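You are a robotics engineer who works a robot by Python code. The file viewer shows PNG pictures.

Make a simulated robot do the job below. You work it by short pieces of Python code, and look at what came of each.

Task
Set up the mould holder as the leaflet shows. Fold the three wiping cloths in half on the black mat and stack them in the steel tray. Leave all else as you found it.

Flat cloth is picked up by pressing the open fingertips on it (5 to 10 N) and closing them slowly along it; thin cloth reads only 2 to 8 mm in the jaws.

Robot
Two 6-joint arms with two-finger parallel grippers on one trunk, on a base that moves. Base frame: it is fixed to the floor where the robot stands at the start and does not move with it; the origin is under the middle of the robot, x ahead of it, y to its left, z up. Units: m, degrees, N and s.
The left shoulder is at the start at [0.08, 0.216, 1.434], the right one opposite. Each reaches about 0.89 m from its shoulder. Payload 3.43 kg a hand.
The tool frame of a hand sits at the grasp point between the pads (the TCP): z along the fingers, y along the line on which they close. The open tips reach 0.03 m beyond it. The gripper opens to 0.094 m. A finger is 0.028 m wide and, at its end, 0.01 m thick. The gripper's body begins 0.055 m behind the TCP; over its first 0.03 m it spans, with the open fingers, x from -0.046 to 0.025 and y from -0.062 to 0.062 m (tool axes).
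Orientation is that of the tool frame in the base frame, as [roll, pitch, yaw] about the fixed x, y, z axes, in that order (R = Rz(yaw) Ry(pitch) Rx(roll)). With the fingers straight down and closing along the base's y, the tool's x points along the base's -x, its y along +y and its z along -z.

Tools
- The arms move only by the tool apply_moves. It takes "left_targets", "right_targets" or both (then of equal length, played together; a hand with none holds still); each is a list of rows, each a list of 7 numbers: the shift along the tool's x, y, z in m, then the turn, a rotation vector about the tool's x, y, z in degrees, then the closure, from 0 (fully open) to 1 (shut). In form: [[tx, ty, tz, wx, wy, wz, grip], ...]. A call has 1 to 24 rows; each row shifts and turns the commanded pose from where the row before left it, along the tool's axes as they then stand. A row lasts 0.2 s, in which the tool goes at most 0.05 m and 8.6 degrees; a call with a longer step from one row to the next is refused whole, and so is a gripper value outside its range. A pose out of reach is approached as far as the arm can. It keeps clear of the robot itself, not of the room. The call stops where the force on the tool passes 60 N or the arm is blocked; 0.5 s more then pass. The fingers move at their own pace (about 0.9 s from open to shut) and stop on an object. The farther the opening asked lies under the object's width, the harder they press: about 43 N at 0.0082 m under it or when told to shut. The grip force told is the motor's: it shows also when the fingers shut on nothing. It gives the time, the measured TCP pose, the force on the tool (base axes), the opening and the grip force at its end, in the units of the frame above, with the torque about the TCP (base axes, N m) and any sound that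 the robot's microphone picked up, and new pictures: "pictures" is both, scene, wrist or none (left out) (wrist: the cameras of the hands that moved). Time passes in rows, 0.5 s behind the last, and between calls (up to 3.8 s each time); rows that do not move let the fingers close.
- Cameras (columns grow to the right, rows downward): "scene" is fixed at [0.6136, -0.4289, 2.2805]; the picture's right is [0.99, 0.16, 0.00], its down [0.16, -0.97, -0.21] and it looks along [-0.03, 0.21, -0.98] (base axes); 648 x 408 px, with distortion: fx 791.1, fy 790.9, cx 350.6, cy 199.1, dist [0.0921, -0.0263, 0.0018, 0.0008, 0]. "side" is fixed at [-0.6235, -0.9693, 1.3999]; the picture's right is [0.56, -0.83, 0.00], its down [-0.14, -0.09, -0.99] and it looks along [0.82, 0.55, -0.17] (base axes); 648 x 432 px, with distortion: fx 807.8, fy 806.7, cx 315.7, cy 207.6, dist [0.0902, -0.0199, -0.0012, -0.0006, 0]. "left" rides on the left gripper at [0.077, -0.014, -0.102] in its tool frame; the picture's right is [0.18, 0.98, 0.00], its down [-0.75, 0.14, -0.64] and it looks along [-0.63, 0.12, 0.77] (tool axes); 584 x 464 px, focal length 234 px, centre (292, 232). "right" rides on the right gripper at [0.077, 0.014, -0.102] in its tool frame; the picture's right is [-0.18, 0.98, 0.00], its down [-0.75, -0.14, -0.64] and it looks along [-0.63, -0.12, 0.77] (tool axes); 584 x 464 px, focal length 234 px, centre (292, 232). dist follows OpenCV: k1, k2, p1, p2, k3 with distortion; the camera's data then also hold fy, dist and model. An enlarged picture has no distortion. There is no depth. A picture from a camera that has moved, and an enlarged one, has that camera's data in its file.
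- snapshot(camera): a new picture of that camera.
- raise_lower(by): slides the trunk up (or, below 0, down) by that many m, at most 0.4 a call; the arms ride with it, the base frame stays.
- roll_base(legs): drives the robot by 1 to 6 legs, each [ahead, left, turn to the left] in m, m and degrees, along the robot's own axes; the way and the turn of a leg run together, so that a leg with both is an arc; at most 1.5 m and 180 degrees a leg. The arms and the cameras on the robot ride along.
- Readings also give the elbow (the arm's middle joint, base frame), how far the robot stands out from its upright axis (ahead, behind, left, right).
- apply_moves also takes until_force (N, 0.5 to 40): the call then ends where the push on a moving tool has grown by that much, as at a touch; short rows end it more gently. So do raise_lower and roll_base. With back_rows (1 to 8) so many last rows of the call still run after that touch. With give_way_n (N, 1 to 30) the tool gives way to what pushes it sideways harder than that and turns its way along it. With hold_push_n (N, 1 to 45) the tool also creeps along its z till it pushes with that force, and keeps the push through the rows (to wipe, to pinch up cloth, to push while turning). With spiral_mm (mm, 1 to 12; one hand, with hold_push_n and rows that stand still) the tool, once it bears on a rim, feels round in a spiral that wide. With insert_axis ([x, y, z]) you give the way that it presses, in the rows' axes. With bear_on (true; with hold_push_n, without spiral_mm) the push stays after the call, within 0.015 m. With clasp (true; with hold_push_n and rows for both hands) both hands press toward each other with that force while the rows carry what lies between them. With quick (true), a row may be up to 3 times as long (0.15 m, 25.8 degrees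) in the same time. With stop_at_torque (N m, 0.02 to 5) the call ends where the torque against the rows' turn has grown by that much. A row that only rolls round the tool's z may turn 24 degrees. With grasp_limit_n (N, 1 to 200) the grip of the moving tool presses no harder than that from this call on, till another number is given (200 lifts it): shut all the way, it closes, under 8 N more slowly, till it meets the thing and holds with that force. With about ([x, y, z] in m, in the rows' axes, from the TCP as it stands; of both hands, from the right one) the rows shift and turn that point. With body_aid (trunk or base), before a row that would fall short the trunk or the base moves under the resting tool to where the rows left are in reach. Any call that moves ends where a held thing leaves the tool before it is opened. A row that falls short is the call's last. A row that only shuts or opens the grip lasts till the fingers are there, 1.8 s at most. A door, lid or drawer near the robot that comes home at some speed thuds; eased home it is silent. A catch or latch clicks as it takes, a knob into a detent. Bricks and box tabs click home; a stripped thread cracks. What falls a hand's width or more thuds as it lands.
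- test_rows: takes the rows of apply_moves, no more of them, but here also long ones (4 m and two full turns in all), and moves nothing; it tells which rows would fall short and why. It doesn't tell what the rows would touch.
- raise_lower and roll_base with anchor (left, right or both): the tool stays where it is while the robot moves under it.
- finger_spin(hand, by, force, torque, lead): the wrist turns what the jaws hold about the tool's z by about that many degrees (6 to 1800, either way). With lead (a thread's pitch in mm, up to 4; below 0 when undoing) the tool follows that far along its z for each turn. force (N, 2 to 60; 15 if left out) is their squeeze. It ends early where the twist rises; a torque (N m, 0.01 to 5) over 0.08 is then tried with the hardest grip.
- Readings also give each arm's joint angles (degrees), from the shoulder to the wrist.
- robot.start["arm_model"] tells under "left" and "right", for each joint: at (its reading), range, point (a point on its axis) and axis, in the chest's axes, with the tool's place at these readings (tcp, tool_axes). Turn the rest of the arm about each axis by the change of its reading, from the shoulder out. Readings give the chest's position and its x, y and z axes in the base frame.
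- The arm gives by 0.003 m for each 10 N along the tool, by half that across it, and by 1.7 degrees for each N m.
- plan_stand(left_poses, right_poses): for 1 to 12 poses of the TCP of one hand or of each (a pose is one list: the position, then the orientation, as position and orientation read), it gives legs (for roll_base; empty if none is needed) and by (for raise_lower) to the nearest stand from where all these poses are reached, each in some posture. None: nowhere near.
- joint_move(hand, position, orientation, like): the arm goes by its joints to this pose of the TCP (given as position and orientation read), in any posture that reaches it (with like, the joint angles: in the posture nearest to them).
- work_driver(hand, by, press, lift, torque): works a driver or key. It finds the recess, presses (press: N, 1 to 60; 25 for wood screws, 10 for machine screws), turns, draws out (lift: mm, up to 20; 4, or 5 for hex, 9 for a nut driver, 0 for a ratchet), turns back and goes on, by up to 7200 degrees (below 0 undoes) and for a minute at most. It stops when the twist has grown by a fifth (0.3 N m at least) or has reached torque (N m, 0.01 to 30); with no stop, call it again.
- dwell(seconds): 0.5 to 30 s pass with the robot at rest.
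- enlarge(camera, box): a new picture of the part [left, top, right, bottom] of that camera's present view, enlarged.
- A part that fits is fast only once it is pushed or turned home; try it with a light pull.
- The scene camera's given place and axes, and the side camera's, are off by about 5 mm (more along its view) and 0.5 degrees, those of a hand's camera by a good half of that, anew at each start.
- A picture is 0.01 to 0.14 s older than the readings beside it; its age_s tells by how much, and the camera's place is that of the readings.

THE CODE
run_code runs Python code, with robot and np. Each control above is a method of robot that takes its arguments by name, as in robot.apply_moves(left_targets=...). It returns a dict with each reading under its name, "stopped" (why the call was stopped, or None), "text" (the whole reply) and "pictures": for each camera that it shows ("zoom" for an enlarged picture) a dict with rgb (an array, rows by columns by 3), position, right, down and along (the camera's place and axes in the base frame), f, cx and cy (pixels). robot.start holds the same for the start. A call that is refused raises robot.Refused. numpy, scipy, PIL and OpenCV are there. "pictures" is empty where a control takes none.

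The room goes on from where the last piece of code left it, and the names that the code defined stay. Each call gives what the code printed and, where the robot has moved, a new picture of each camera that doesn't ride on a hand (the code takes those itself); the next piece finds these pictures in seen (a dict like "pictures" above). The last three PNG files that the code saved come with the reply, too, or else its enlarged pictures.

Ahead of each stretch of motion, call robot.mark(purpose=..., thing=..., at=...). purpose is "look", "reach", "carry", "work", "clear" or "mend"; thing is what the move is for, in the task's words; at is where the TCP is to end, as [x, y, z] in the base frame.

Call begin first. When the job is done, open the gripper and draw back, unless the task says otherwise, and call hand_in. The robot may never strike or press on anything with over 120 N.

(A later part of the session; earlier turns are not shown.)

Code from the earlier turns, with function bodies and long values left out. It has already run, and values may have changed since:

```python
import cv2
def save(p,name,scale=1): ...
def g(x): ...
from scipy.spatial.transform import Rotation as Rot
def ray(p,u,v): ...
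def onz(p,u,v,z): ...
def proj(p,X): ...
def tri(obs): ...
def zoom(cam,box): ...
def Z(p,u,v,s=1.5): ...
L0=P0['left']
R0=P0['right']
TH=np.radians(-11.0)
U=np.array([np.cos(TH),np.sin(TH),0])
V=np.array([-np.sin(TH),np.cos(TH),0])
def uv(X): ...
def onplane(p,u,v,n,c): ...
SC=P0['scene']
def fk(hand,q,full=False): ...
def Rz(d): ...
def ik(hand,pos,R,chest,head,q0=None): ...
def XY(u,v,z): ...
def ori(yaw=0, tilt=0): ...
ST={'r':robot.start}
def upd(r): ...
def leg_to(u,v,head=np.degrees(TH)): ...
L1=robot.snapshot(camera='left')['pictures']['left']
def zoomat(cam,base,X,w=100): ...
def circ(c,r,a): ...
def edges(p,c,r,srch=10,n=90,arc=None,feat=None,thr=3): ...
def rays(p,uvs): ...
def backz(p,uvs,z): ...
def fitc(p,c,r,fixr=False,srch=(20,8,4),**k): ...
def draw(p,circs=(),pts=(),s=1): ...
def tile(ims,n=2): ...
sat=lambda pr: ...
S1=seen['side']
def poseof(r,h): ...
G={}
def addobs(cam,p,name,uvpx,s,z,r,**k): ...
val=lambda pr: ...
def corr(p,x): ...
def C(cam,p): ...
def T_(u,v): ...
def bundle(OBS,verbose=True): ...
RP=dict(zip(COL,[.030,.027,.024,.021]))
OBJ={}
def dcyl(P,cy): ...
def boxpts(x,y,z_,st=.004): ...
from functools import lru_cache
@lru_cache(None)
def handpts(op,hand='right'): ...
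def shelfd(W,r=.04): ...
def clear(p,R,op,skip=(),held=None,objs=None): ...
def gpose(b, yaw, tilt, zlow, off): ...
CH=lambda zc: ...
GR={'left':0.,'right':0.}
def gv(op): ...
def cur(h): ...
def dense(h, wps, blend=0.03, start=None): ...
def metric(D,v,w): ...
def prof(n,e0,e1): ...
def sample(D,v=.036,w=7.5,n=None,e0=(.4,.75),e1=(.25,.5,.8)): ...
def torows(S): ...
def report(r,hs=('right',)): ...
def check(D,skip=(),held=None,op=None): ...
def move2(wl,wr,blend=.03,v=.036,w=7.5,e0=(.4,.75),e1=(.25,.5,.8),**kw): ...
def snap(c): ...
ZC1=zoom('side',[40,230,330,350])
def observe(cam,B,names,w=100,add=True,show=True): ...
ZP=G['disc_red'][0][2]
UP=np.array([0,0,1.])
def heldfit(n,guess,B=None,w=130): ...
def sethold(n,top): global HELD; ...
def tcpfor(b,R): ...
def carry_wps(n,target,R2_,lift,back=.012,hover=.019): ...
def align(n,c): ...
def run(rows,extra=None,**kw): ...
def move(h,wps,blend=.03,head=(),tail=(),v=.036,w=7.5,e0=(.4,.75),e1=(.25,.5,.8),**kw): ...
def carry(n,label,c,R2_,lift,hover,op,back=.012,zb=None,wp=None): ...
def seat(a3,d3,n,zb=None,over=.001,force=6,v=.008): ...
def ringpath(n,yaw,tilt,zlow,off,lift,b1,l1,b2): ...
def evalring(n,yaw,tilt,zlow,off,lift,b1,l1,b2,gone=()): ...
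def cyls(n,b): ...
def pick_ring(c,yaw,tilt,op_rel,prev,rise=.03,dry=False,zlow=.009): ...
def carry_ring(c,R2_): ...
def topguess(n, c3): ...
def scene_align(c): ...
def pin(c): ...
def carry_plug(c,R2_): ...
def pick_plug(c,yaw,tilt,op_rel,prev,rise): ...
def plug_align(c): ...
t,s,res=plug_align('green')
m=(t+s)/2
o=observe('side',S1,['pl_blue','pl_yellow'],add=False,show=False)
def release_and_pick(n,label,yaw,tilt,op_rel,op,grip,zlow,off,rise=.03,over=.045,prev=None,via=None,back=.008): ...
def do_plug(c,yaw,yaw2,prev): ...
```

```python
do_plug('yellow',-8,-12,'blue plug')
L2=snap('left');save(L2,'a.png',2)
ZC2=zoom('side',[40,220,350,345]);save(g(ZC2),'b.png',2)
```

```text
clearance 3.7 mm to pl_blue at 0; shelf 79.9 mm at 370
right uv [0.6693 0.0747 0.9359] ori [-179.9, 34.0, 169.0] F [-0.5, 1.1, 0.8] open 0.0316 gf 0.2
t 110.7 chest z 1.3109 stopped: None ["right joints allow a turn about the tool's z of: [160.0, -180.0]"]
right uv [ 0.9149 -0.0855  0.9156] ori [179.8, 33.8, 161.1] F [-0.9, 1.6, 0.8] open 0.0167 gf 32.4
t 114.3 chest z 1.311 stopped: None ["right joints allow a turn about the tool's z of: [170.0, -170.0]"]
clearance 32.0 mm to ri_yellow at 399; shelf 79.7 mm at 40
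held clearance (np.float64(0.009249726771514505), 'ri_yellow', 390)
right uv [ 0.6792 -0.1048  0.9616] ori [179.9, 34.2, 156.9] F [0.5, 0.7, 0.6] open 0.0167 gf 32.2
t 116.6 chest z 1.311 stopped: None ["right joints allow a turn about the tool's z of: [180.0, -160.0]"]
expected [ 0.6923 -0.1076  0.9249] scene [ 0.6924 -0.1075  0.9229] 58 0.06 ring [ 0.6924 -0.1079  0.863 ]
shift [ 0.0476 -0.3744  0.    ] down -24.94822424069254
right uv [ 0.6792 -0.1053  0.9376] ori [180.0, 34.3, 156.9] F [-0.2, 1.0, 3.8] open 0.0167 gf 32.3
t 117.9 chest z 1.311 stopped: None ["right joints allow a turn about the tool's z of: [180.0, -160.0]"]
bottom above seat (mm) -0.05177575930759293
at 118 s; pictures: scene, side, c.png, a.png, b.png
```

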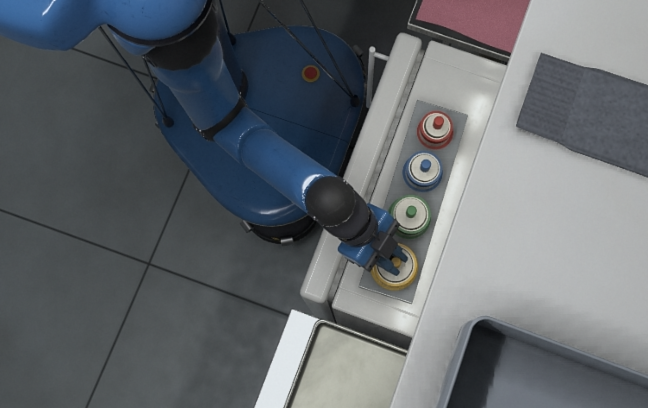

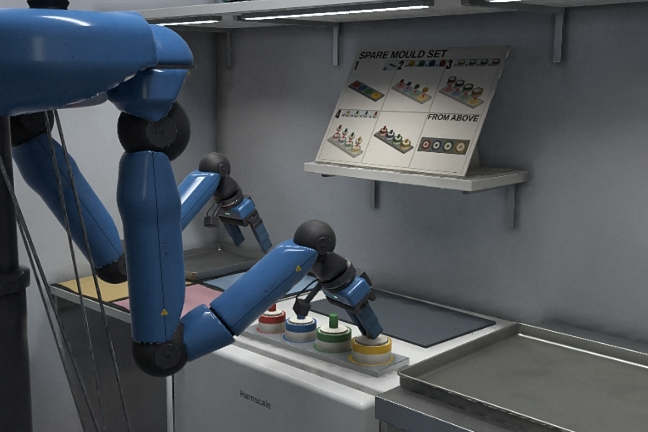

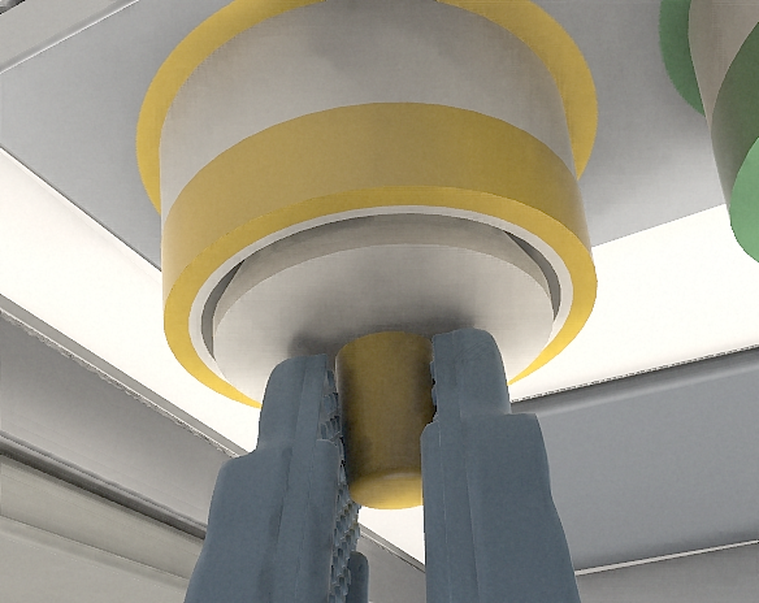

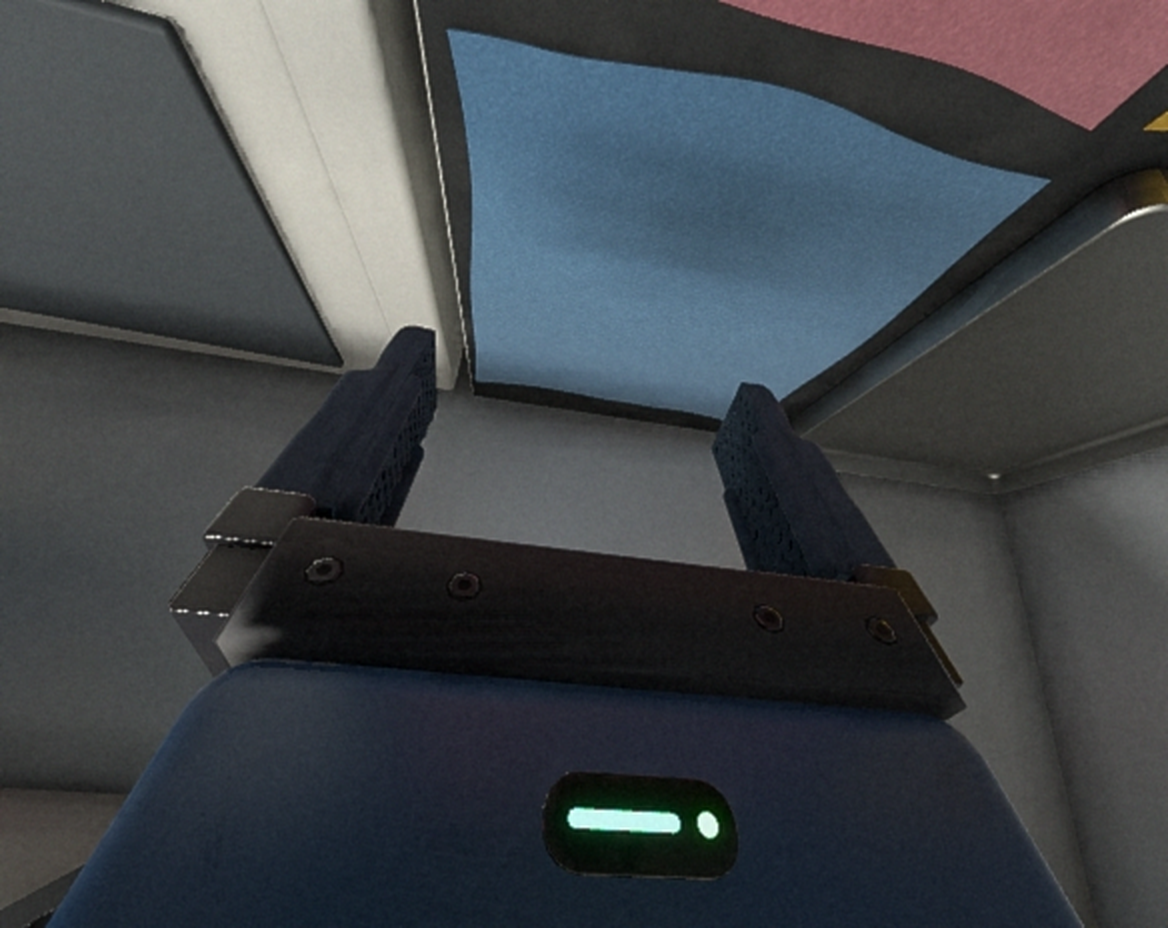

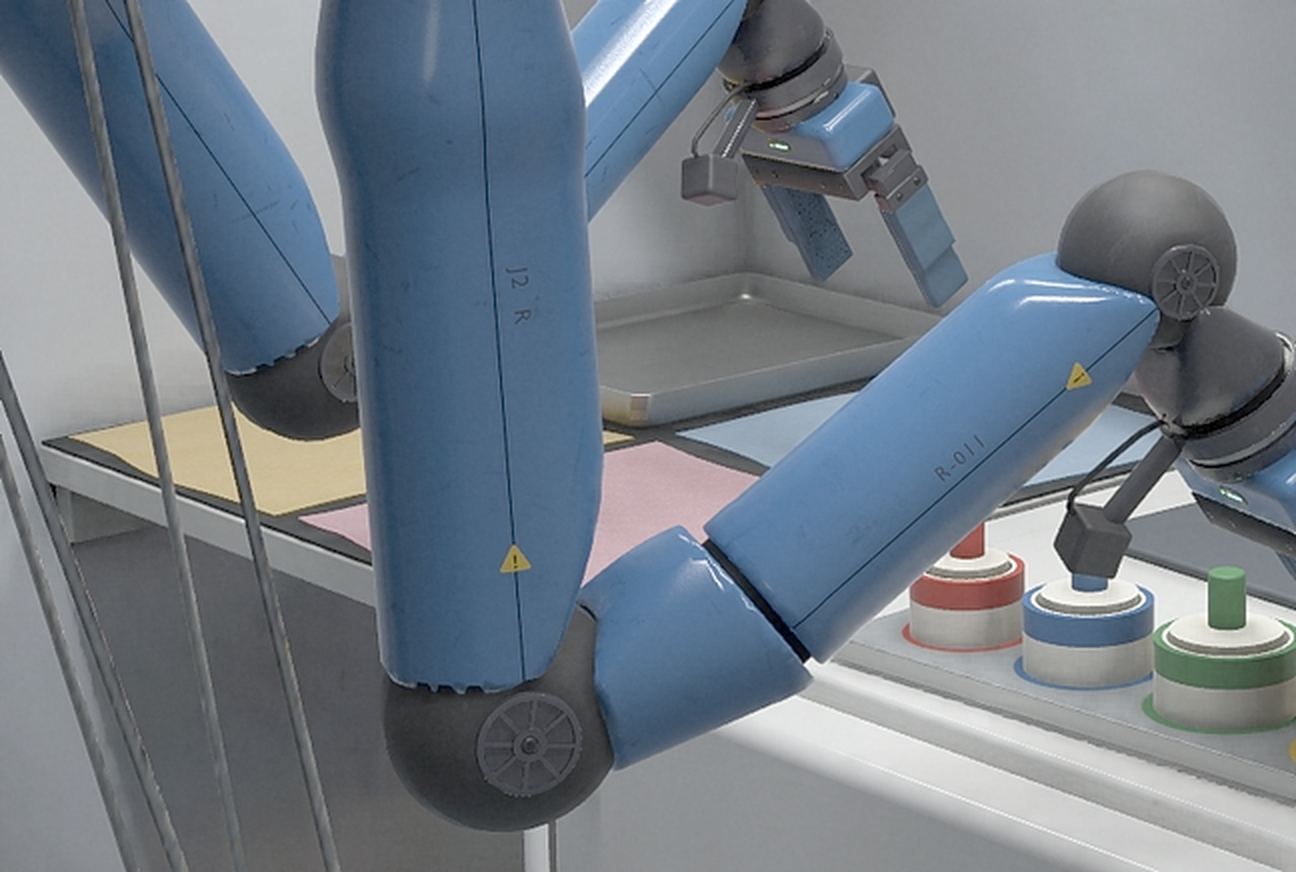

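```python
cL0,cL1,cL2=C('left',L0),C('left',L1),C('left',L2);cZ2=C('side',ZC2);cZ1=C('side',ZC1)
print('blue near right',*[f(x) for f,x in zip((uv,np.array),tri([Z(cL1,498,286,2),Z(cL2,447,29,2)]))])
print('blue near left',*[f(x) for f,x in zip((uv,np.array),tri([Z(cL1,878,367,2),Z(cL2,1051,181,2),Z(cZ2,675,433,2)]))])
print('pink far left',*[f(x) for f,x in zip((uv,np.array),tri([Z(cL1,886,337,2),Z(cL2,1091,130,2),Z(cZ2,659,442,2)]))])
print('pink near left',*[f(x) for f,x in zip((uv,np.array),tri([Z(cL0,993,460,2),Z(cZ2,298,518,2)]))])
print('tray far-left floor corner',*[f(x) for f,x in zip((uv,np.array),tri([Z(cL1,950,633,2),Z(cL2,994,477,2),Z(cZ2,746,295,2)]))])
print('tray near-right rim',*[f(x) for f,x in zip((uv,np.array),tri([Z(cL1,937,375,2),Z(cL2,1137,212,2),Z(cZ2,640,395,2)]))])
def ortho(p,zp,u0=.50,u1=1.15,v0=.28,v1=.95,res=.001,grid=True):
    us=np.arange(u1,u0,-res);vs=np.arange(v1,v0,-res);Ug,Vg=np.meshgrid(us,vs,indexing='ij')
    X=Ug[...,None]*U+Vg[...,None]*V+UP*zp;Xf=X.reshape(-1,3);px=proj(p,Xf).reshape(*Ug.shape,2).astype(np.float32)
    px[((Xf-p['position'])@p['along']).reshape(Ug.shape)<.01]=-10
    im=cv2.remap(np.ascontiguousarray(p['rgb']).astype(np.uint8),px[...,0],px[...,1],cv2.INTER_LINEAR)
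    if grid:
        for u_ in np.arange(np.ceil(u0*20)/20,u1,.05):
            i=int(round((u1-u_)/res));im[max(0,min(i,im.shape[0]-1)),::4]=(0,255,0);cv2.putText(im,'%.2f'%u_,(2,i-2),0,.38,(255,255,0),1)
        for v_ in np.arange(np.ceil(v0*20)/20,v1,.05):
            j=int(round((v1-v_)/res));im[::4,max(0,min(j,im.shape[1]-1))]=(0,255,0);cv2.putText(im,'%.2f'%v_,(j+2,12),0,.38,(255,255,0),1)
    return im
ZT=.853
save(tile([ortho(x,ZT) for x in (cL0,cL1,cL2,cZ1)]),'a.png')
```

```text
blue near right [0.8379 0.3643 0.8549] [0.0008 0.0008]
blue near left [0.8413 0.6126 0.8513] [0.0006 0.0009 0.0004]
pink far left [0.8221 0.6054 0.8506] [0.0009 0.0009 0.0007]
pink near left [0.5699 0.6115 0.8516] [0.0001 0.0001]
tray far-left floor corner [1.1023 0.8681 0.8601] [0.0015 0.0005 0.0012]
tray near-right rim [0.8309 0.6332 0.874 ] [0.0012 0.002  0.001 ]
at 118 s; pictures: a.png
```

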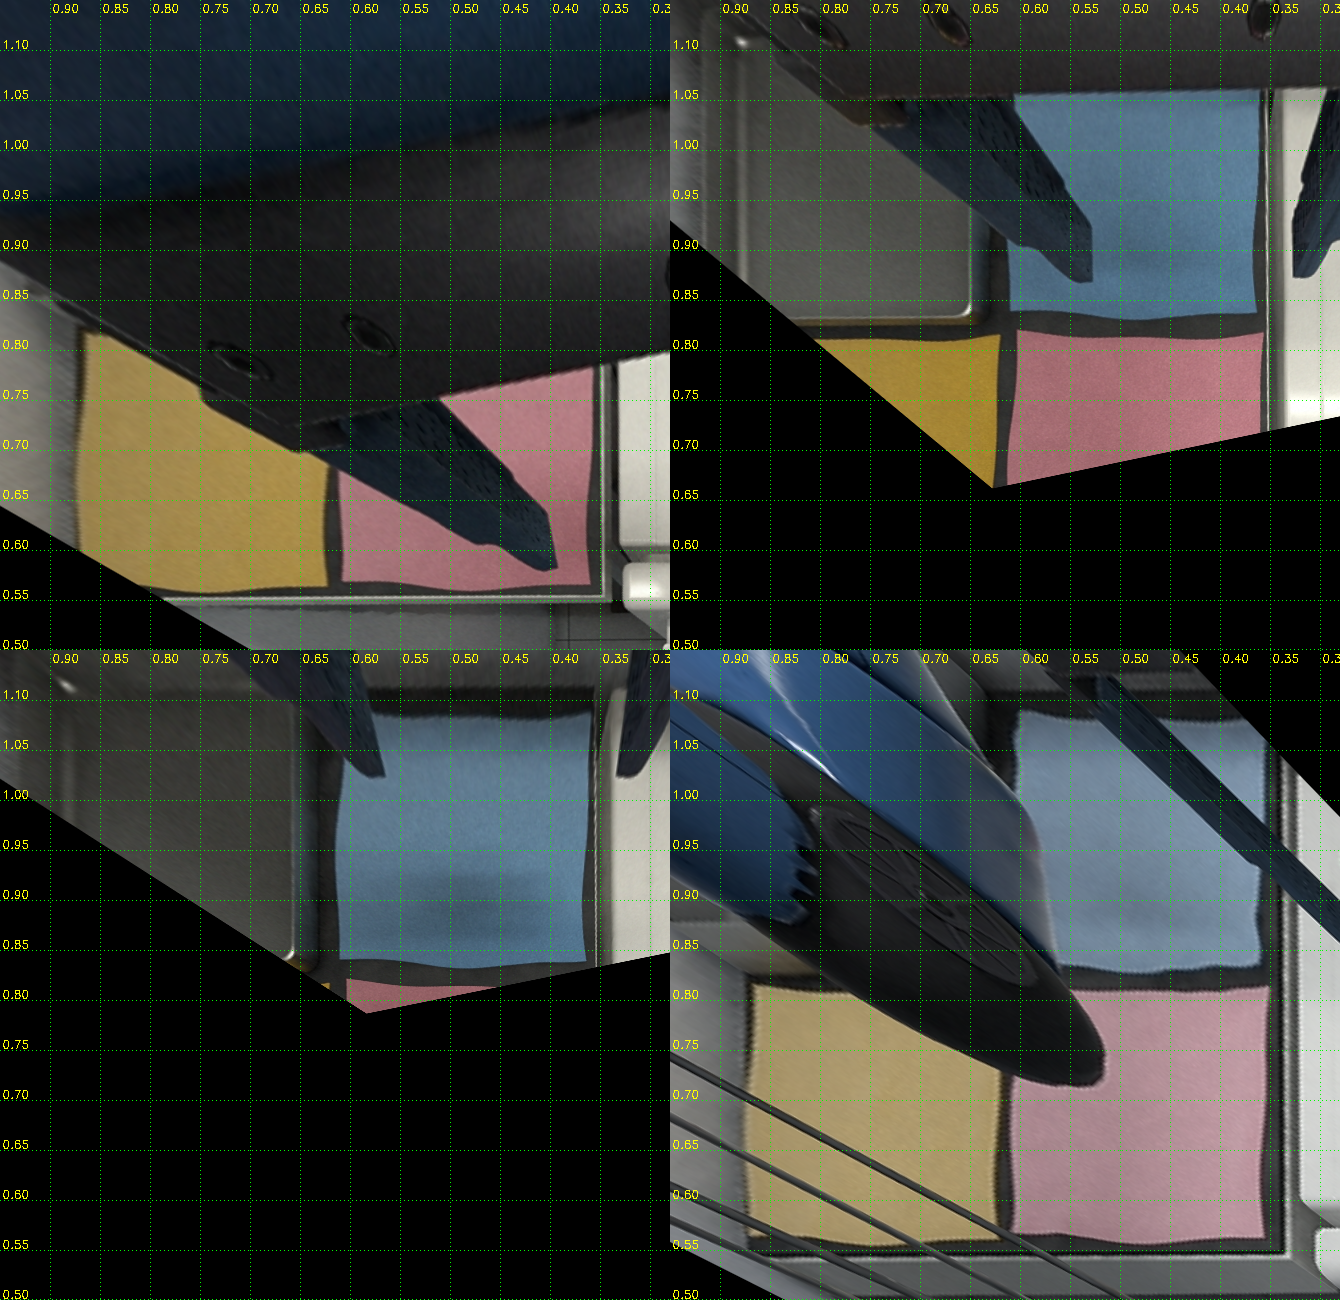

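```python
cS=C('scene',SC);cR0=C('right',R0)
a=U;print('handle low end',uv(onplane(*Z(cL0,613,130,2),U,.506)),uv(onplane(cS,367,110,U,.506)),uv(onplane(*Z(cR0,972,208,2),U,.506)))
print('door bottom',uv(onplane(*Z(cR0,553,181,2),U,.55)),uv(onplane(*Z(cR0,845,181,2),U,.55)))
for q in [(1005,5),(900,165),(790,330)]: print('wall foot',uv(onz(*Z(cL0,*q,2),0)))
print('wall at table',uv(onz(*Z(cL0,1100,600,2),.851)),uv(onz(*Z(cL1,1160,520,2),.875)),uv(onz(*Z(cL2,1160,432,2),.875)))
zb=zoom('scene',[130,10,400,260]);save(zb,'a.png',1.8)
x,y,hd=ST['r']['robot x, y, heading'];print(uv([x,y,0]),hd,ST['r']['stands out'])
cb=C('scene',zb)
save(tile([ortho(cb,zz_,u0=-.15,u1=.65,v0=-.15,v1=.65,res=.0012) for zz_ in (.12,.26)]),'b.png')
```

```text
handle low end [0.506  0.2841 0.49  ] [0.506  0.28   0.4658] [0.506  0.2891 0.4718]
door bottom [ 0.55   -0.2168  0.0418] [0.55   0.3548 0.0084]
wall foot [0.12   0.8797 0.    ]
wall foot [0.3679 0.8913 0.    ]
wall foot [0.7443 0.9048 0.    ]
wall at table [0.6637 0.8781 0.851 ] [0.906  0.8883 0.875 ] [0.9655 0.8472 0.875 ]
[0.2261 0.2405 0.    ] -9.8 [0.65, 0.35, 0.35, 0.4]
at 118 s; pictures: a.png, b.png
```

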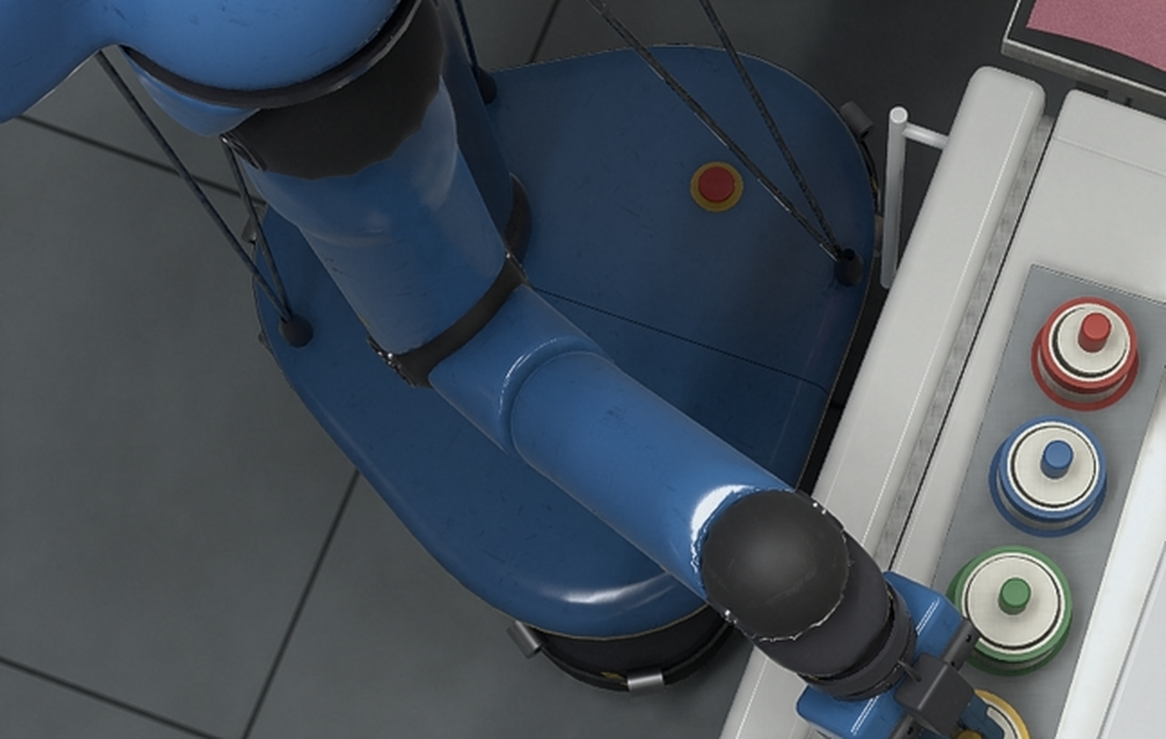

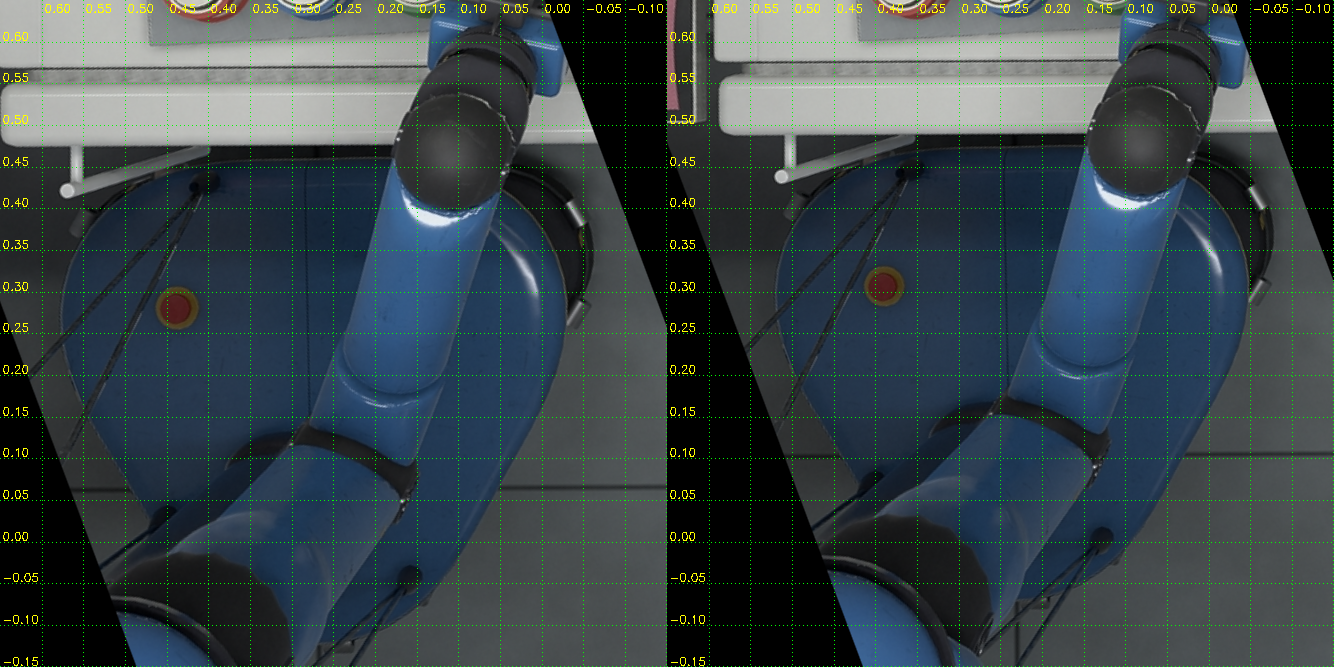

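```python
def oriG(yaw,fwd=0,left=0):
    # vertical hand at this yaw, then fingers leaned forward (+u) and to the left (+v)
    w=np.radians(-fwd*V+left*U);return Rot.from_rotvec(w).as_matrix()@ori(yaw,0)
def tcp(u,v,z_,R): return XY(u,v,z_)-R[:,2]*.03   # from the fingertip point
print(uv(oriG(90,30,0)[:,2]),uv(oriG(0,0,30)[:,2]))
ZT=.852
POS={'pink pinch':(('left',.69,.571,0,oriG(90)),('right',.69,.401,0,oriG(90))),
 'pink top':(('left',.79,.571,.13,oriG(90,35)),('right',.79,.401,.13,oriG(90,35))),
 'pink lay':(('left',.69,.571,.01,oriG(90,30)),('right',.69,.401,.01,oriG(90,30))),
 'yel pinch':(('left',.688,.825,0,oriG(90,0,4)),('right',.688,.655,0,oriG(90,0,4))),
 'blue pinch':(('left',.962,.572,0,oriG(90,0,-25)),('right',.962,.402,0,oriG(90,0,15))),
 'tray top':(('left',1.05,.79,.13,oriG(0,35,10)),('right',.88,.79,.13,oriG(0,30,30))),
 'tray lay':(('left',1.05,.69,.01,oriG(0,35,15)),('right',.88,.69,.01,oriG(0,30,30)))}
for ub,vb,hd,zc in [(.235,.52,0,1.36),(.235,.52,0,1.27),(.245,.52,-6,1.36),(.245,.52,-6,1.27),(.235,.52,0,1.18)]:
    print('stand',ub,vb,hd,zc)
    for n,a in POS.items():
        s=''
        for h,u_,v_,z_,R in a:
            q,e,pts=ik(h,tcp(u_,v_,ZT+z_,R),R,XY(ub,vb,zc),np.degrees(TH)+hd);s+=' %s %s e%.3f elb%s'%(h[0],np.round(q[[0,1,3,4,5,6]]).astype(int),e,np.round(uv(pts[3]),2))
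        print('  ',n,s)
```

```text
[ 0.5   -0.    -0.866] [ 0.     0.5   -0.866]
stand 0.235 0.52 0 1.36
   pink pinch  l [ -24   10  101    0 -111  114] e0.000 elb[0.41 0.7  1.01] r [ -14    7  105    0 -112  -76] e0.000 elb[0.39 0.32 1.  ]
   pink top  l [-26  11 117 -15 -95 110] e0.000 elb[0.41 0.69 1.01] r [-16   7 121  -9 -95 -78] e0.000 elb[0.39 0.33 1.01]
   pink lay  l [-33  -7 116 -16 -84 121] e0.000 elb[0.31 0.74 1.  ] r [-21 -12 121 -10 -81 -70] e0.000 elb[0.28 0.29 1.  ]
   yel pinch  l [  11    6  106   -4 -111   77] e0.000 elb[0.39 0.75 1.  ] r [ -42   24   79    3 -101  -47] e0.000 elb[0.45 0.43 1.05]
   blue pinch  l [ -6  59  12  26 -67  87] e0.022 elb[0.64 0.7  1.21] r [ -3  60  12  16 -69 -91] e0.017 elb[0.65 0.32 1.21]
   tray top  l [  2  45  58  -9 -68  -1] e0.000 elb[0.6  0.74 1.13] r [-39  42  62   4 -62  39] e0.000 elb[0.52 0.48 1.12]
   tray lay  l [-10  57  12 -31 -40  28] e0.002 elb[0.63 0.68 1.19] r [-31  30  62  12 -51  27] e0.000 elb[0.5  0.41 1.06]
stand 0.235 0.52 0 1.27
   pink pinch  l [ -24   10  113    0 -115  114] e0.036 elb[0.41 0.7  0.92] r [ -14    6  118    0 -115  -76] e0.039 elb[0.39 0.32 0.91]
   pink top  l [ -26   20  123  -15 -110  106] e0.000 elb[0.46 0.67 0.94] r [ -16   17  128  -10 -111  -80] e0.000 elb[0.45 0.34 0.93]
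   pink lay  l [ -33   -1  128  -16 -100  116] e0.000 elb[0.34 0.72 0.91] r [-21  -6 133 -10 -98 -73] e0.000 elb[0.31 0.3  0.91]
   yel pinch  l [  11    5  119   -5 -115   76] e0.037 elb[0.38 0.75 0.91] r [ -42   28   90    3 -115  -47] e0.002 elb[0.47 0.44 0.97]
   blue pinch  l [ -6  63  21  25 -82  92] e0.000 elb[0.65 0.7  1.14] r [ -3  59  30  15 -89 -87] e0.000 elb[0.65 0.32 1.12]
   tray top  l [  2  50  67  -9 -81  -3] e0.000 elb[0.61 0.74 1.06] r [-39  46  71   4 -74  40] e0.000 elb[0.54 0.49 1.05]
   tray lay  l [-10  47  49 -22 -64  14] e0.000 elb[0.6  0.69 1.05] r [-31  30  77  10 -66  30] e0.000 elb[0.5  0.42 0.98]
stand 0.245 0.52 -6 1.36
   pink pinch  l [ -18    5  107    0 -112  114] e0.000 elb[0.41 0.7  1.  ] r [ -21    9  102    0 -111  -75] e0.000 elb[0.39 0.32 1.01]
   pink top  l [-21   6 123 -15 -97 111] e0.000 elb[0.41 0.69 1.  ] r [-22   9 119  -9 -94 -77] e0.000 elb[0.39 0.32 1.01]
   pink lay  l [-29 -12 121 -17 -84 123] e0.000 elb[0.31 0.75 1.  ] r [-27  -9 118 -10 -81 -70] e0.000 elb[0.28 0.29 1.  ]
   yel pinch  l [  20    1  112   -4 -112   75] e0.000 elb[0.39 0.74 1.  ] r [ -47   27   75    3 -100  -48] e0.000 elb[0.45 0.43 1.05]
   blue pinch  l [  1  59  12  26 -71  86] e0.000 elb[0.67 0.7  1.2 ] r [-10  61  12  16 -68 -91] e0.026 elb[0.63 0.32 1.21]
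   tray top  l [  9  39  70  -8 -74  -3] e0.000 elb[0.6  0.74 1.1 ] r [-45  45  56   5 -59  38] e0.000 elb[0.52 0.48 1.13]
   tray lay  l [ -3  41  45 -24 -54  18] e0.000 elb[0.61 0.68 1.11] r [-37  33  57  13 -49  26] e0.000 elb[0.5  0.41 1.08]
stand 0.245 0.52 -6 1.27
   pink pinch  l [ -18    4  120    0 -115  114] e0.041 elb[0.4  0.7  0.91] r [ -21    9  115    0 -115  -75] e0.038 elb[0.39 0.32 0.92]
   pink top  l [ -21   16  130  -16 -113  106] e0.000 elb[0.47 0.66 0.93] r [ -22   19  125  -10 -110  -80] e0.000 elb[0.45 0.34 0.94]
   pink lay  l [ -29   -6  133  -17 -101  118] e0.000 elb[0.34 0.73 0.91] r [-27  -4 130 -10 -98 -73] e0.000 elb[0.31 0.3  0.91]
   yel pinch  l [  20    0  125   -5 -115   74] e0.039 elb[0.39 0.74 0.91] r [ -47   30   86    3 -114  -47] e0.000 elb[0.46 0.44 0.98]
   blue pinch  l [  1  49  48  25 -95  98] e0.000 elb[0.64 0.7  1.06] r [-10  68  12  15 -79 -89] e0.003 elb[0.65 0.32 1.17]
   tray top  l [  9  44  77  -8 -86  -5] e0.000 elb[0.63 0.74 1.04] r [-45  49  65   4 -72  39] e0.000 elb[0.53 0.49 1.06]
   tray lay  l [ -3  40  63 -21 -70  11] e0.000 elb[0.6  0.68 1.01] r [-37  33  73  10 -64  30] e0.000 elb[0.5  0.41 0.99]
stand 0.235 0.52 0 1.18
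   pink pinch  l [ -24   10  125    0 -115  114] e0.084 elb[0.41 0.69 0.83] r [ -14    6  130    0 -115  -76] e0.087 elb[0.39 0.32 0.82]
   pink top  l [ -26   27  127  -18 -115  102] e0.027 elb[0.49 0.65 0.88] r [ -16   24  133  -12 -115  -83] e0.031 elb[0.49 0.36 0.87]
   pink lay  l [ -33    7  136  -18 -115  111] e0.007 elb[0.39 0.69 0.83] r [ -21    4  142  -11 -115  -77] e0.005 elb[0.37 0.33 0.82]
   yel pinch  l [  11    6  131   -6 -115   75] e0.085 elb[0.39 0.75 0.82] r [ -42   29  100    4 -115  -46] e0.051 elb[0.47 0.44 0.88]
   blue pinch  l [ -6  60  43  25 -99 101] e0.000 elb[0.65 0.7  1.03] r [  -3   60   45   15 -104  -83] e0.000 elb[0.65 0.32 1.03]
   tray top  l [  2  57  69  -8 -91  -4] e0.000 elb[0.64 0.74 1.01] r [-39  53  74   4 -85  41] e0.000 elb[0.56 0.5  0.99]
   tray lay  l [-10  50  60 -20 -77   8] e0.000 elb[0.61 0.69 0.97] r [-31  35  86   9 -79  33] e0.000 elb[0.52 0.43 0.9 ]
at 118 s; pictures: none, as the robot has not moved
```

```python
p,R=cur('right')
robot.mark(purpose='clear',thing='yellow plug',at=(p+UP*.05).tolist())
run({'right':[[0,0,0,0,0,0,gv(.046)]]})
r=upd(robot.raise_lower(by=.05));report(r,('left','right'))
assert cur('right')[0][2]>.982
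leg=leg_to(.243,.52,np.degrees(TH)-5);print(leg)
robot.mark(purpose='reach',thing='pink wiping cloth',at=XY(.66,.13,.986).tolist())
r=upd(robot.roll_base(legs=[leg]));report(r,('left','right'));print(uv([*r['robot x, y, heading'][:2],0]),r['robot x, y, heading'],r['stands out'])
CMD={h:cur(h) for h in('left','right')}
L3=snap('left');save(L3,'a.png',2)
save(zoom('side',[225,280,425,390]),'b.png',1.5)
```

```text
right uv [ 0.6791 -0.1048  0.9361] ori [180.0, 34.3, 156.9] F [-0.8, 1.1, 1.5] open 0.0456 gf 0.1
t 118.7 chest z 1.3109 stopped: None ["right joints allow a turn about the tool's z of: [180.0, -160.0]"]
left uv [0.8485 0.4294 1.0499] ori [-179.9, 29.9, 168.8] F [-0.5, 0.0, -1.0] open 0.0938 gf 0.1
right uv [ 0.6793 -0.1048  0.9856] ori [180.0, 34.2, 156.9] F [-1.4, 1.0, 1.0] open 0.0456 gf 0.0
t 120.0 chest z 1.3602 stopped: None []
[0.007653342771423082, 0.28008963970403833, -6.199999999999999]
left uv [0.882  0.6411 1.0505] ori [-179.8, 29.9, 162.6] F [-0.1, -0.8, -0.2] open 0.0938 gf 0.1
right uv [0.6558 0.1284 0.9866] ori [-179.9, 34.1, 150.7] F [-0.6, 1.4, 1.0] open 0.0456 gf 0.0
t 122.5 chest z 1.3603 stopped: None []
[0.2412 0.5208 0.    ] [0.3361, 0.4652, -15.9] [0.65, 0.35, 0.35, 0.4]
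at 123 s; pictures: scene, side, a.png, b.png
```

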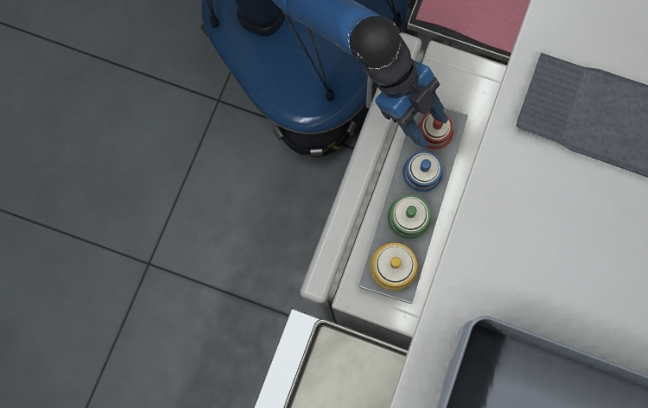

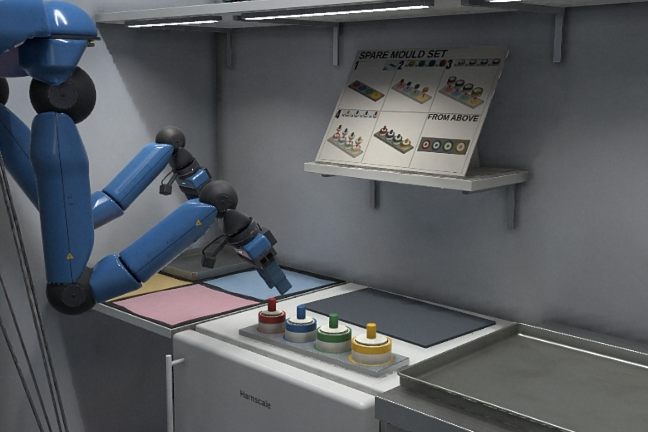

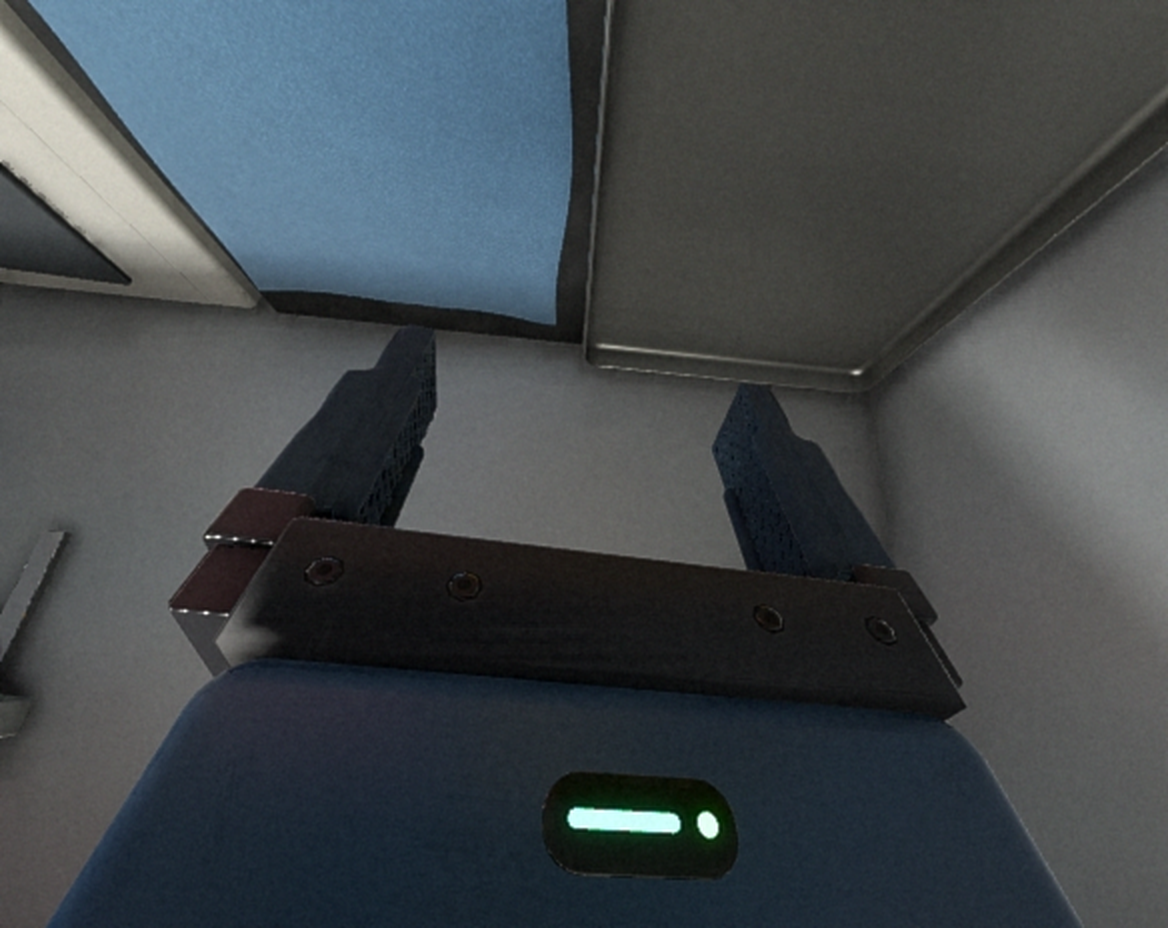

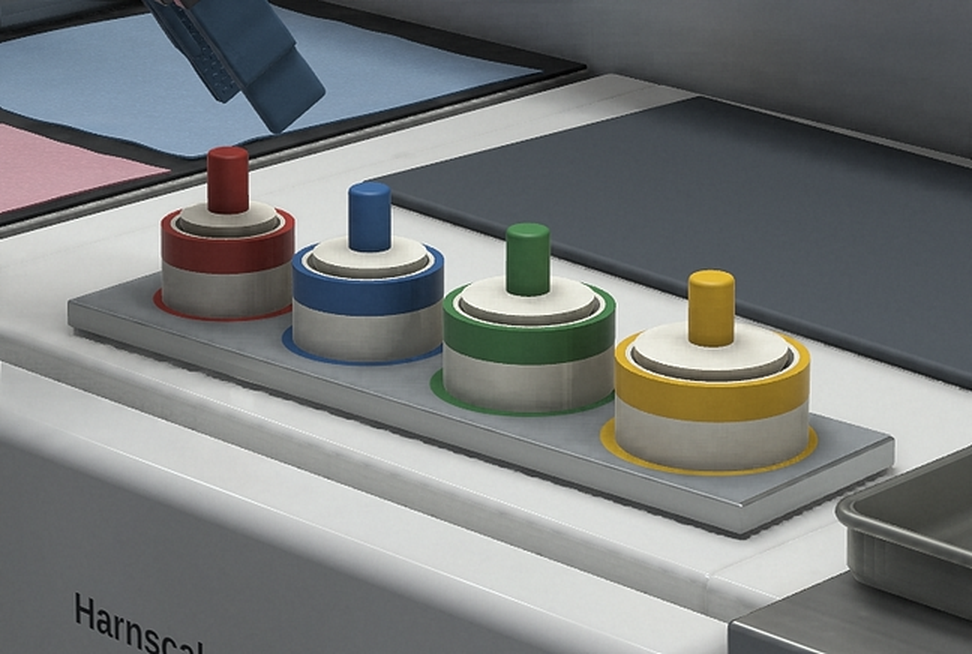

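```python
HEAD=ST['r']['robot x, y, heading'][2]
cL3=C('left',L3)
def cmask(im,c):
    h=cv2.cvtColor(cv2.GaussianBlur(im,(3,3),0),cv2.COLOR_RGB2HSV);H,S,Vv=[h[...,i].astype(int) for i in range(3)]
    if c=='pink': return ((H>160)|(H<4))&(S>40)&(Vv>70)
    if c=='yellow': return (H>12)&(H<32)&(S>70)&(Vv>70)
    if c=='blue': return (H>95)&(H<115)&(S>50)&(Vv>85)
def uext(p,c,vs,zp=.852,u0=.5,u1=1.15):
    im=ortho(p,zp,u0,u1,.28,.95,.0005,False);m=cmask(im,c);o=[]
    for v_ in vs:
        i=np.where(m[:,int(round((.95-v_)/.0005))])[0]
        o.append((v_,round(u1-i.max()*.0005,4),round(u1-i.min()*.0005,4)) if len(i) else None)
    return o
vs=[.37,.401,.45,.5,.55,.571,.6]
for nm,p in (('L0',cL0),('L1',cL1),('side',cZ1)): print('pink',nm,uext(p,'pink',vs))
for nm,p in (('L2',cL2),('L1',cL1),('L3',cL3)): print('blue',nm,uext(p,'blue',vs))
vs=[.635,.655,.7,.75,.8,.825,.86]
for nm,p in (('L0',cL0),('L1',cL1),('side',cZ1)): print('yellow',nm,uext(p,'yellow',vs))
print('tray far right rim',uv(onz(*Z(cL3,590,362,2),.875)),'far left rim',uv(onz(*Z(cL3,866,390,2),.875)),'right rim',uv(onz(*Z(cL3,607,20,2),.875)),'left rim',uv(onz(*Z(cL3,1160,150,2),.875)))
print('floor corners',uv(onz(*Z(cL3,603,343,2),.853)),uv(onz(*Z(cL3,856,368,2),.853)),uv(onz(*Z(cL3,1160,95,2),.853)))
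ZC3=zoom('side',[45,235,345,345]);save(g(ZC3),'a.png',2)
```

```text
pink L0 [(0.37, np.float64(0.5655), np.float64(0.783)), (0.401, np.float64(0.565), np.float64(0.7765)), (0.45, np.float64(0.561), np.float64(0.7675)), (0.5, np.float64(0.56), np.float64(0.7575)), (0.55, np.float64(0.567), np.float64(0.648)), (0.571, np.float64(0.5685), np.float64(0.659)), (0.6, np.float64(0.5685), np.float64(0.675))]
pink L1 [(0.37, np.float64(0.7155), np.float64(0.817)), (0.401, np.float64(0.709), np.float64(0.813)), (0.45, np.float64(0.699), np.float64(0.813)), (0.5, np.float64(0.6885), np.float64(0.814)), (0.55, np.float64(0.6785), np.float64(0.8145)), (0.571, np.float64(0.674), np.float64(0.817)), (0.6, np.float64(0.668), np.float64(0.821))]
pink side [(0.37, np.float64(0.5635), np.float64(0.8155)), (0.401, np.float64(0.563), np.float64(0.8125)), (0.45, np.float64(0.5595), np.float64(0.8125)), (0.5, np.float64(0.559), np.float64(0.8125)), (0.55, np.float64(0.5665), np.float64(0.813)), (0.571, np.float64(0.568), np.float64(0.7175)), (0.6, np.float64(0.568), np.float64(0.724))]
blue L2 [(0.37, np.float64(0.8395), np.float64(1.086)), (0.401, np.float64(0.839), np.float64(1.08)), (0.45, np.float64(0.8355), np.float64(1.081)), (0.5, np.float64(0.8335), np.float64(1.083)), (0.55, np.float64(0.8405), np.float64(1.083)), (0.571, np.float64(0.842), np.float64(1.086)), (0.6, np.float64(0.842), np.float64(1.038))]
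blue L1 [(0.37, np.float64(0.838), np.float64(1.061)), (0.401, np.float64(0.8375), np.float64(1.0615)), (0.45, np.float64(0.8335), np.float64(1.0605)), (0.5, np.float64(0.832), np.float64(1.059)), (0.55, np.float64(0.839), np.float64(1.0575)), (0.571, np.float64(0.8405), np.float64(1.0575)), (0.6, np.float64(0.8405), np.float64(1.0565))]
blue L3 [(0.37, np.float64(0.9005), np.float64(1.0865)), (0.401, np.float64(0.8975), np.float64(1.082)), (0.45, np.float64(0.893), np.float64(1.083)), (0.5, np.float64(0.8885), np.float64(1.085)), (0.55, np.float64(0.884), np.float64(1.0845)), (0.571, np.float64(0.882), np.float64(1.086)), (0.6, np.float64(0.8795), np.float64(1.091))]
yellow L0 [(0.635, np.float64(0.5635), np.float64(0.6945)), (0.655, np.float64(0.5635), np.float64(0.6995)), (0.7, np.float64(0.5605), np.float64(0.7215)), (0.75, np.float64(0.5575), np.float64(0.756)), (0.8, np.float64(0.5635), np.float64(0.7915)), (0.825, np.float64(0.572), np.float64(0.8055)), (0.86, np.float64(0.592), np.float64(0.818))]
yellow L1 [(0.635, np.float64(0.667), np.float64(0.815)), (0.655, np.float64(0.6835), np.float64(0.8345)), (0.7, np.float64(0.721), np.float64(0.8315)), (0.75, np.float64(0.7625), np.float64(0.8315)), (0.8, np.float64(0.804), np.float64(0.831)), (0.825, np.float64(0.827), np.float64(0.8285)), None]
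yellow side [(0.635, np.float64(0.562), np.float64(0.7375)), (0.655, np.float64(0.562), np.float64(0.7465)), (0.7, np.float64(0.5595), np.float64(0.7675)), (0.75, np.float64(0.556), np.float64(0.7955)), (0.8, np.float64(0.5625), np.float64(0.8105)), (0.825, np.float64(0.5655), np.float64(0.84)), (0.86, np.float64(0.566), np.float64(0.8175))]
tray far right rim [1.108  0.6398 0.875 ] far left rim [1.1056 0.878  0.875 ] right rim [0.8717 0.6322 0.875 ] left rim [0.8947 0.878  0.875 ]
floor corners [1.1099 0.6494 0.853 ] [1.1066 0.8725 0.853 ] [0.8861 0.8751 0.853 ]
at 123 s; pictures: a.png
```

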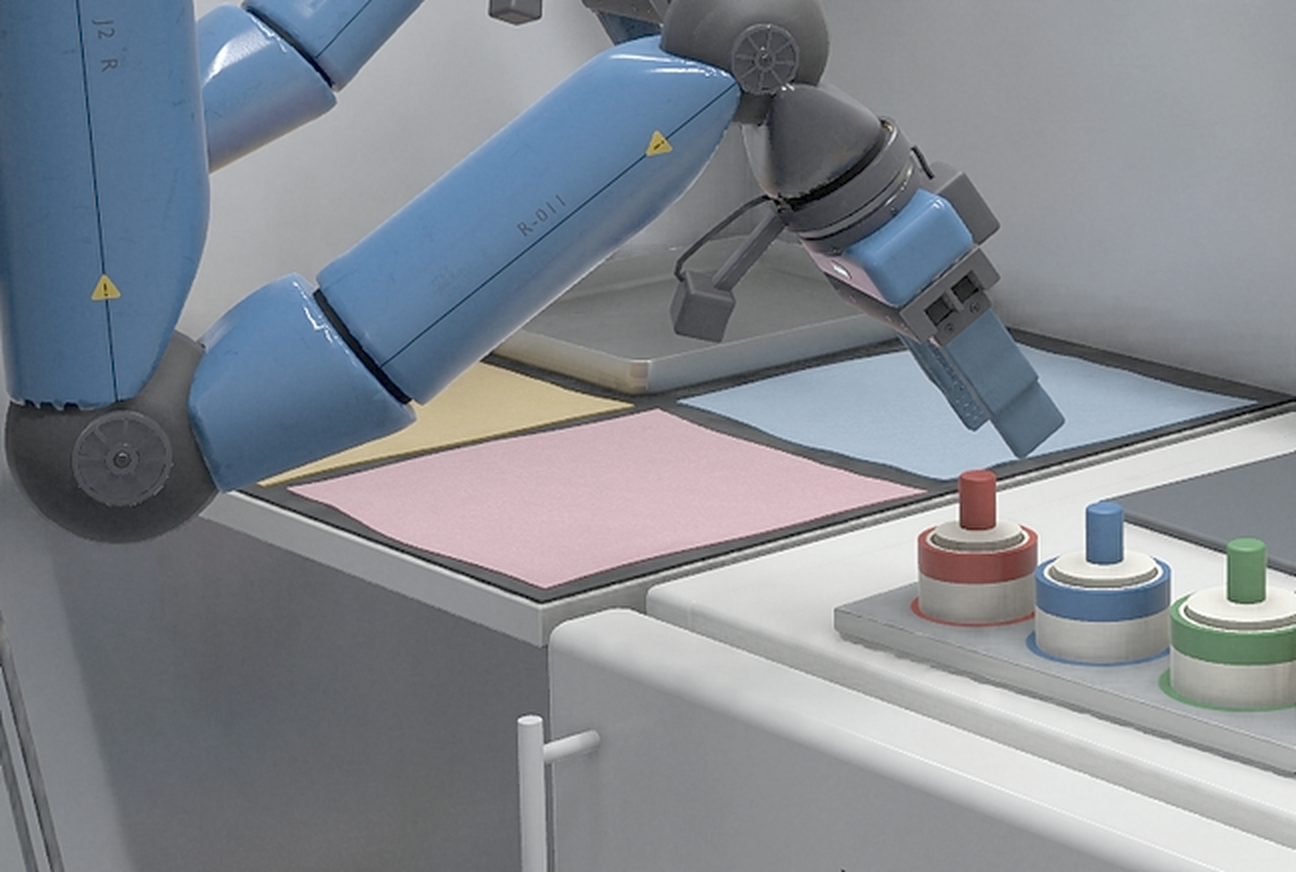

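```python
from scipy.spatial import cKDTree
def armspheres(pts,p,R):
    el,wr=pts[3],pts[5];S=[]
    for t in np.linspace(0,1,12): S.append((el+(wr-el)*t,.052-.010*t))
    for t in np.linspace(0,1,8): S.append((pts[1]+(el-pts[1])*t,.058))
    for zc in (-.205,-.18,-.16,-.14): S.append((p+R[:,2]*zc,.04))
    return np.array([s[0] for s in S]),np.array([s[1] for s in S])
@lru_cache(None)
def handpts2(op,hand):
    cy=.014 if hand=='right' else -.014;o=op/2
    return np.vstack([boxpts((-.015,.015),(s*o,s*(o+.013)),(-.055,.03),.007) for s in(-1,1)]+[boxpts((-.025,.025),(-.062,.062),(-.085,-.055),.01),boxpts((-.025,.025),(-.05,.05),(-.125,-.085),.01),boxpts((-.05,-.025),(-.02,.02),(-.125,-.065),.01),boxpts((.062,.097),(cy-.017,cy+.017),(-.125,-.088),.01),boxpts((.03,.07),(cy-.01,cy+.01),(-.155,-.12),.01)])
def check2(Sl,Sr,zc=None,verbose=True):
    ch=np.array(ST['r']['chest position'],float)
    if zc: ch[2]=zc
    q={h:ST['r'][h+'_joint angles'] for h in('left','right')};out=[]
    for i in range(len(Sl[0])):
        A={}
        for h,S in(('left',Sl),('right',Sr)):
            q[h],e,pts=ik(h,S[0][i],S[1][i],ch,HEAD,q[h]);P=handpts2(round(.094*(1-S[2][i]),2),h)@S[1][i].T+S[0][i]
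            A[h]=(P,*armspheres(pts,S[0][i],S[1][i]),e)
        (Pl,Cl,rl,el),(Pr,Cr,rr,er)=A['left'],A['right'];tl,tr=cKDTree(Pl),cKDTree(Pr)
        d=min(tl.query(Pr)[0].min(),(tl.query(Cr)[0]-rr).min(),(tr.query(Cl)[0]-rl).min(),(np.linalg.norm(Cl[:,None]-Cr[None],axis=2)-rl[:,None]-rr[None]).min())
        PP=np.vstack([Pl,Pr]);CC=np.vstack([Cl,Cr]);r2=np.r_[rl,rr]
        wall=min(.882-(PP@V).max(),.882-(CC@V+r2).max(),1.115-(PP@U).max())
        sh=min(shelfd(c_,r_) for c_,r_ in zip(Cr,rr));ob=min(dcyl(Pr,cy) for cy in cyls('pl_red',OBJ['pl_red']))
        out.append((i,d*1e3,wall*1e3,sh*1e3,ob*1e3,el*1e3,er*1e3,q['left'][5],q['right'][5],q['left'][3],q['right'][3],q['left'][6],q['right'][6]))
    o=np.array(out)
    print('rows',len(o)-1,'arms %.0f@%d wall %.0f@%d shelf %.0f plug %.0f ikerr L%.1f@%d R%.1f@%d j6min %.0f %.0f elbmin %.0f %.0f j7 %.0f %.0f'%(o[:,1].min(),o[:,1].argmin(),o[:,2].min(),o[:,2].argmin(),o[:,3].min(),o[:,4].min(),o[:,5].max(),o[:,5].argmax(),o[:,6].max(),o[:,6].argmax(),o[:,7].min(),o[:,8].min(),o[:,9].min(),o[:,10].min(),np.abs(o[:,11]).max(),np.abs(o[:,12]).max()))
    return o
def plan2(wl,wr,blend=.04,v=.036,w=7.5,e0=(.4,.75),e1=(.25,.5,.8)):
    Dl,Dr=dense('left',wl,blend,CMD['left']),dense('right',wr,blend,CMD['right']);n=max(len(sample(D,v,w,e0=e0,e1=e1)[0]) for D in (Dl,Dr))-1
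    return sample(Dl,v,w,n,e0,e1),sample(Dr,v,w,n,e0,e1)
def go2(Sl,Sr,**kw): return run({'left':torows(Sl),'right':torows(Sr)},**kw)
OP=.05
Rv=oriG(90)
wl=[(tcp(.715,.578,ZT+.055,oriG(80,18)),oriG(80,18),gv(OP)),(tcp(.6925,.571,ZT+.004,Rv),Rv,gv(OP))]
wr=[(tcp(.68,.25,ZT+.11,oriG(25,30)),oriG(25,30),gv(OP)),(tcp(.697,.385,ZT+.055,oriG(80,18)),oriG(80,18),gv(OP)),(tcp(.689,.401,ZT+.004,Rv),Rv,gv(OP))]
Sl,Sr=plan2(wl,wr);o=check2(Sl,Sr)
print(robot.test_rows(left_targets=torows(Sl),right_targets=torows(Sr))['text'])
```

```text
rows 19 arms 23@19 wall 95@0 shelf 207 plug 24 ikerr L0.0@19 R0.0@19 j6min -112 -112 elbmin 106 104 j7 114 75
every row is in reach
at 123 s; pictures: scene, side
```

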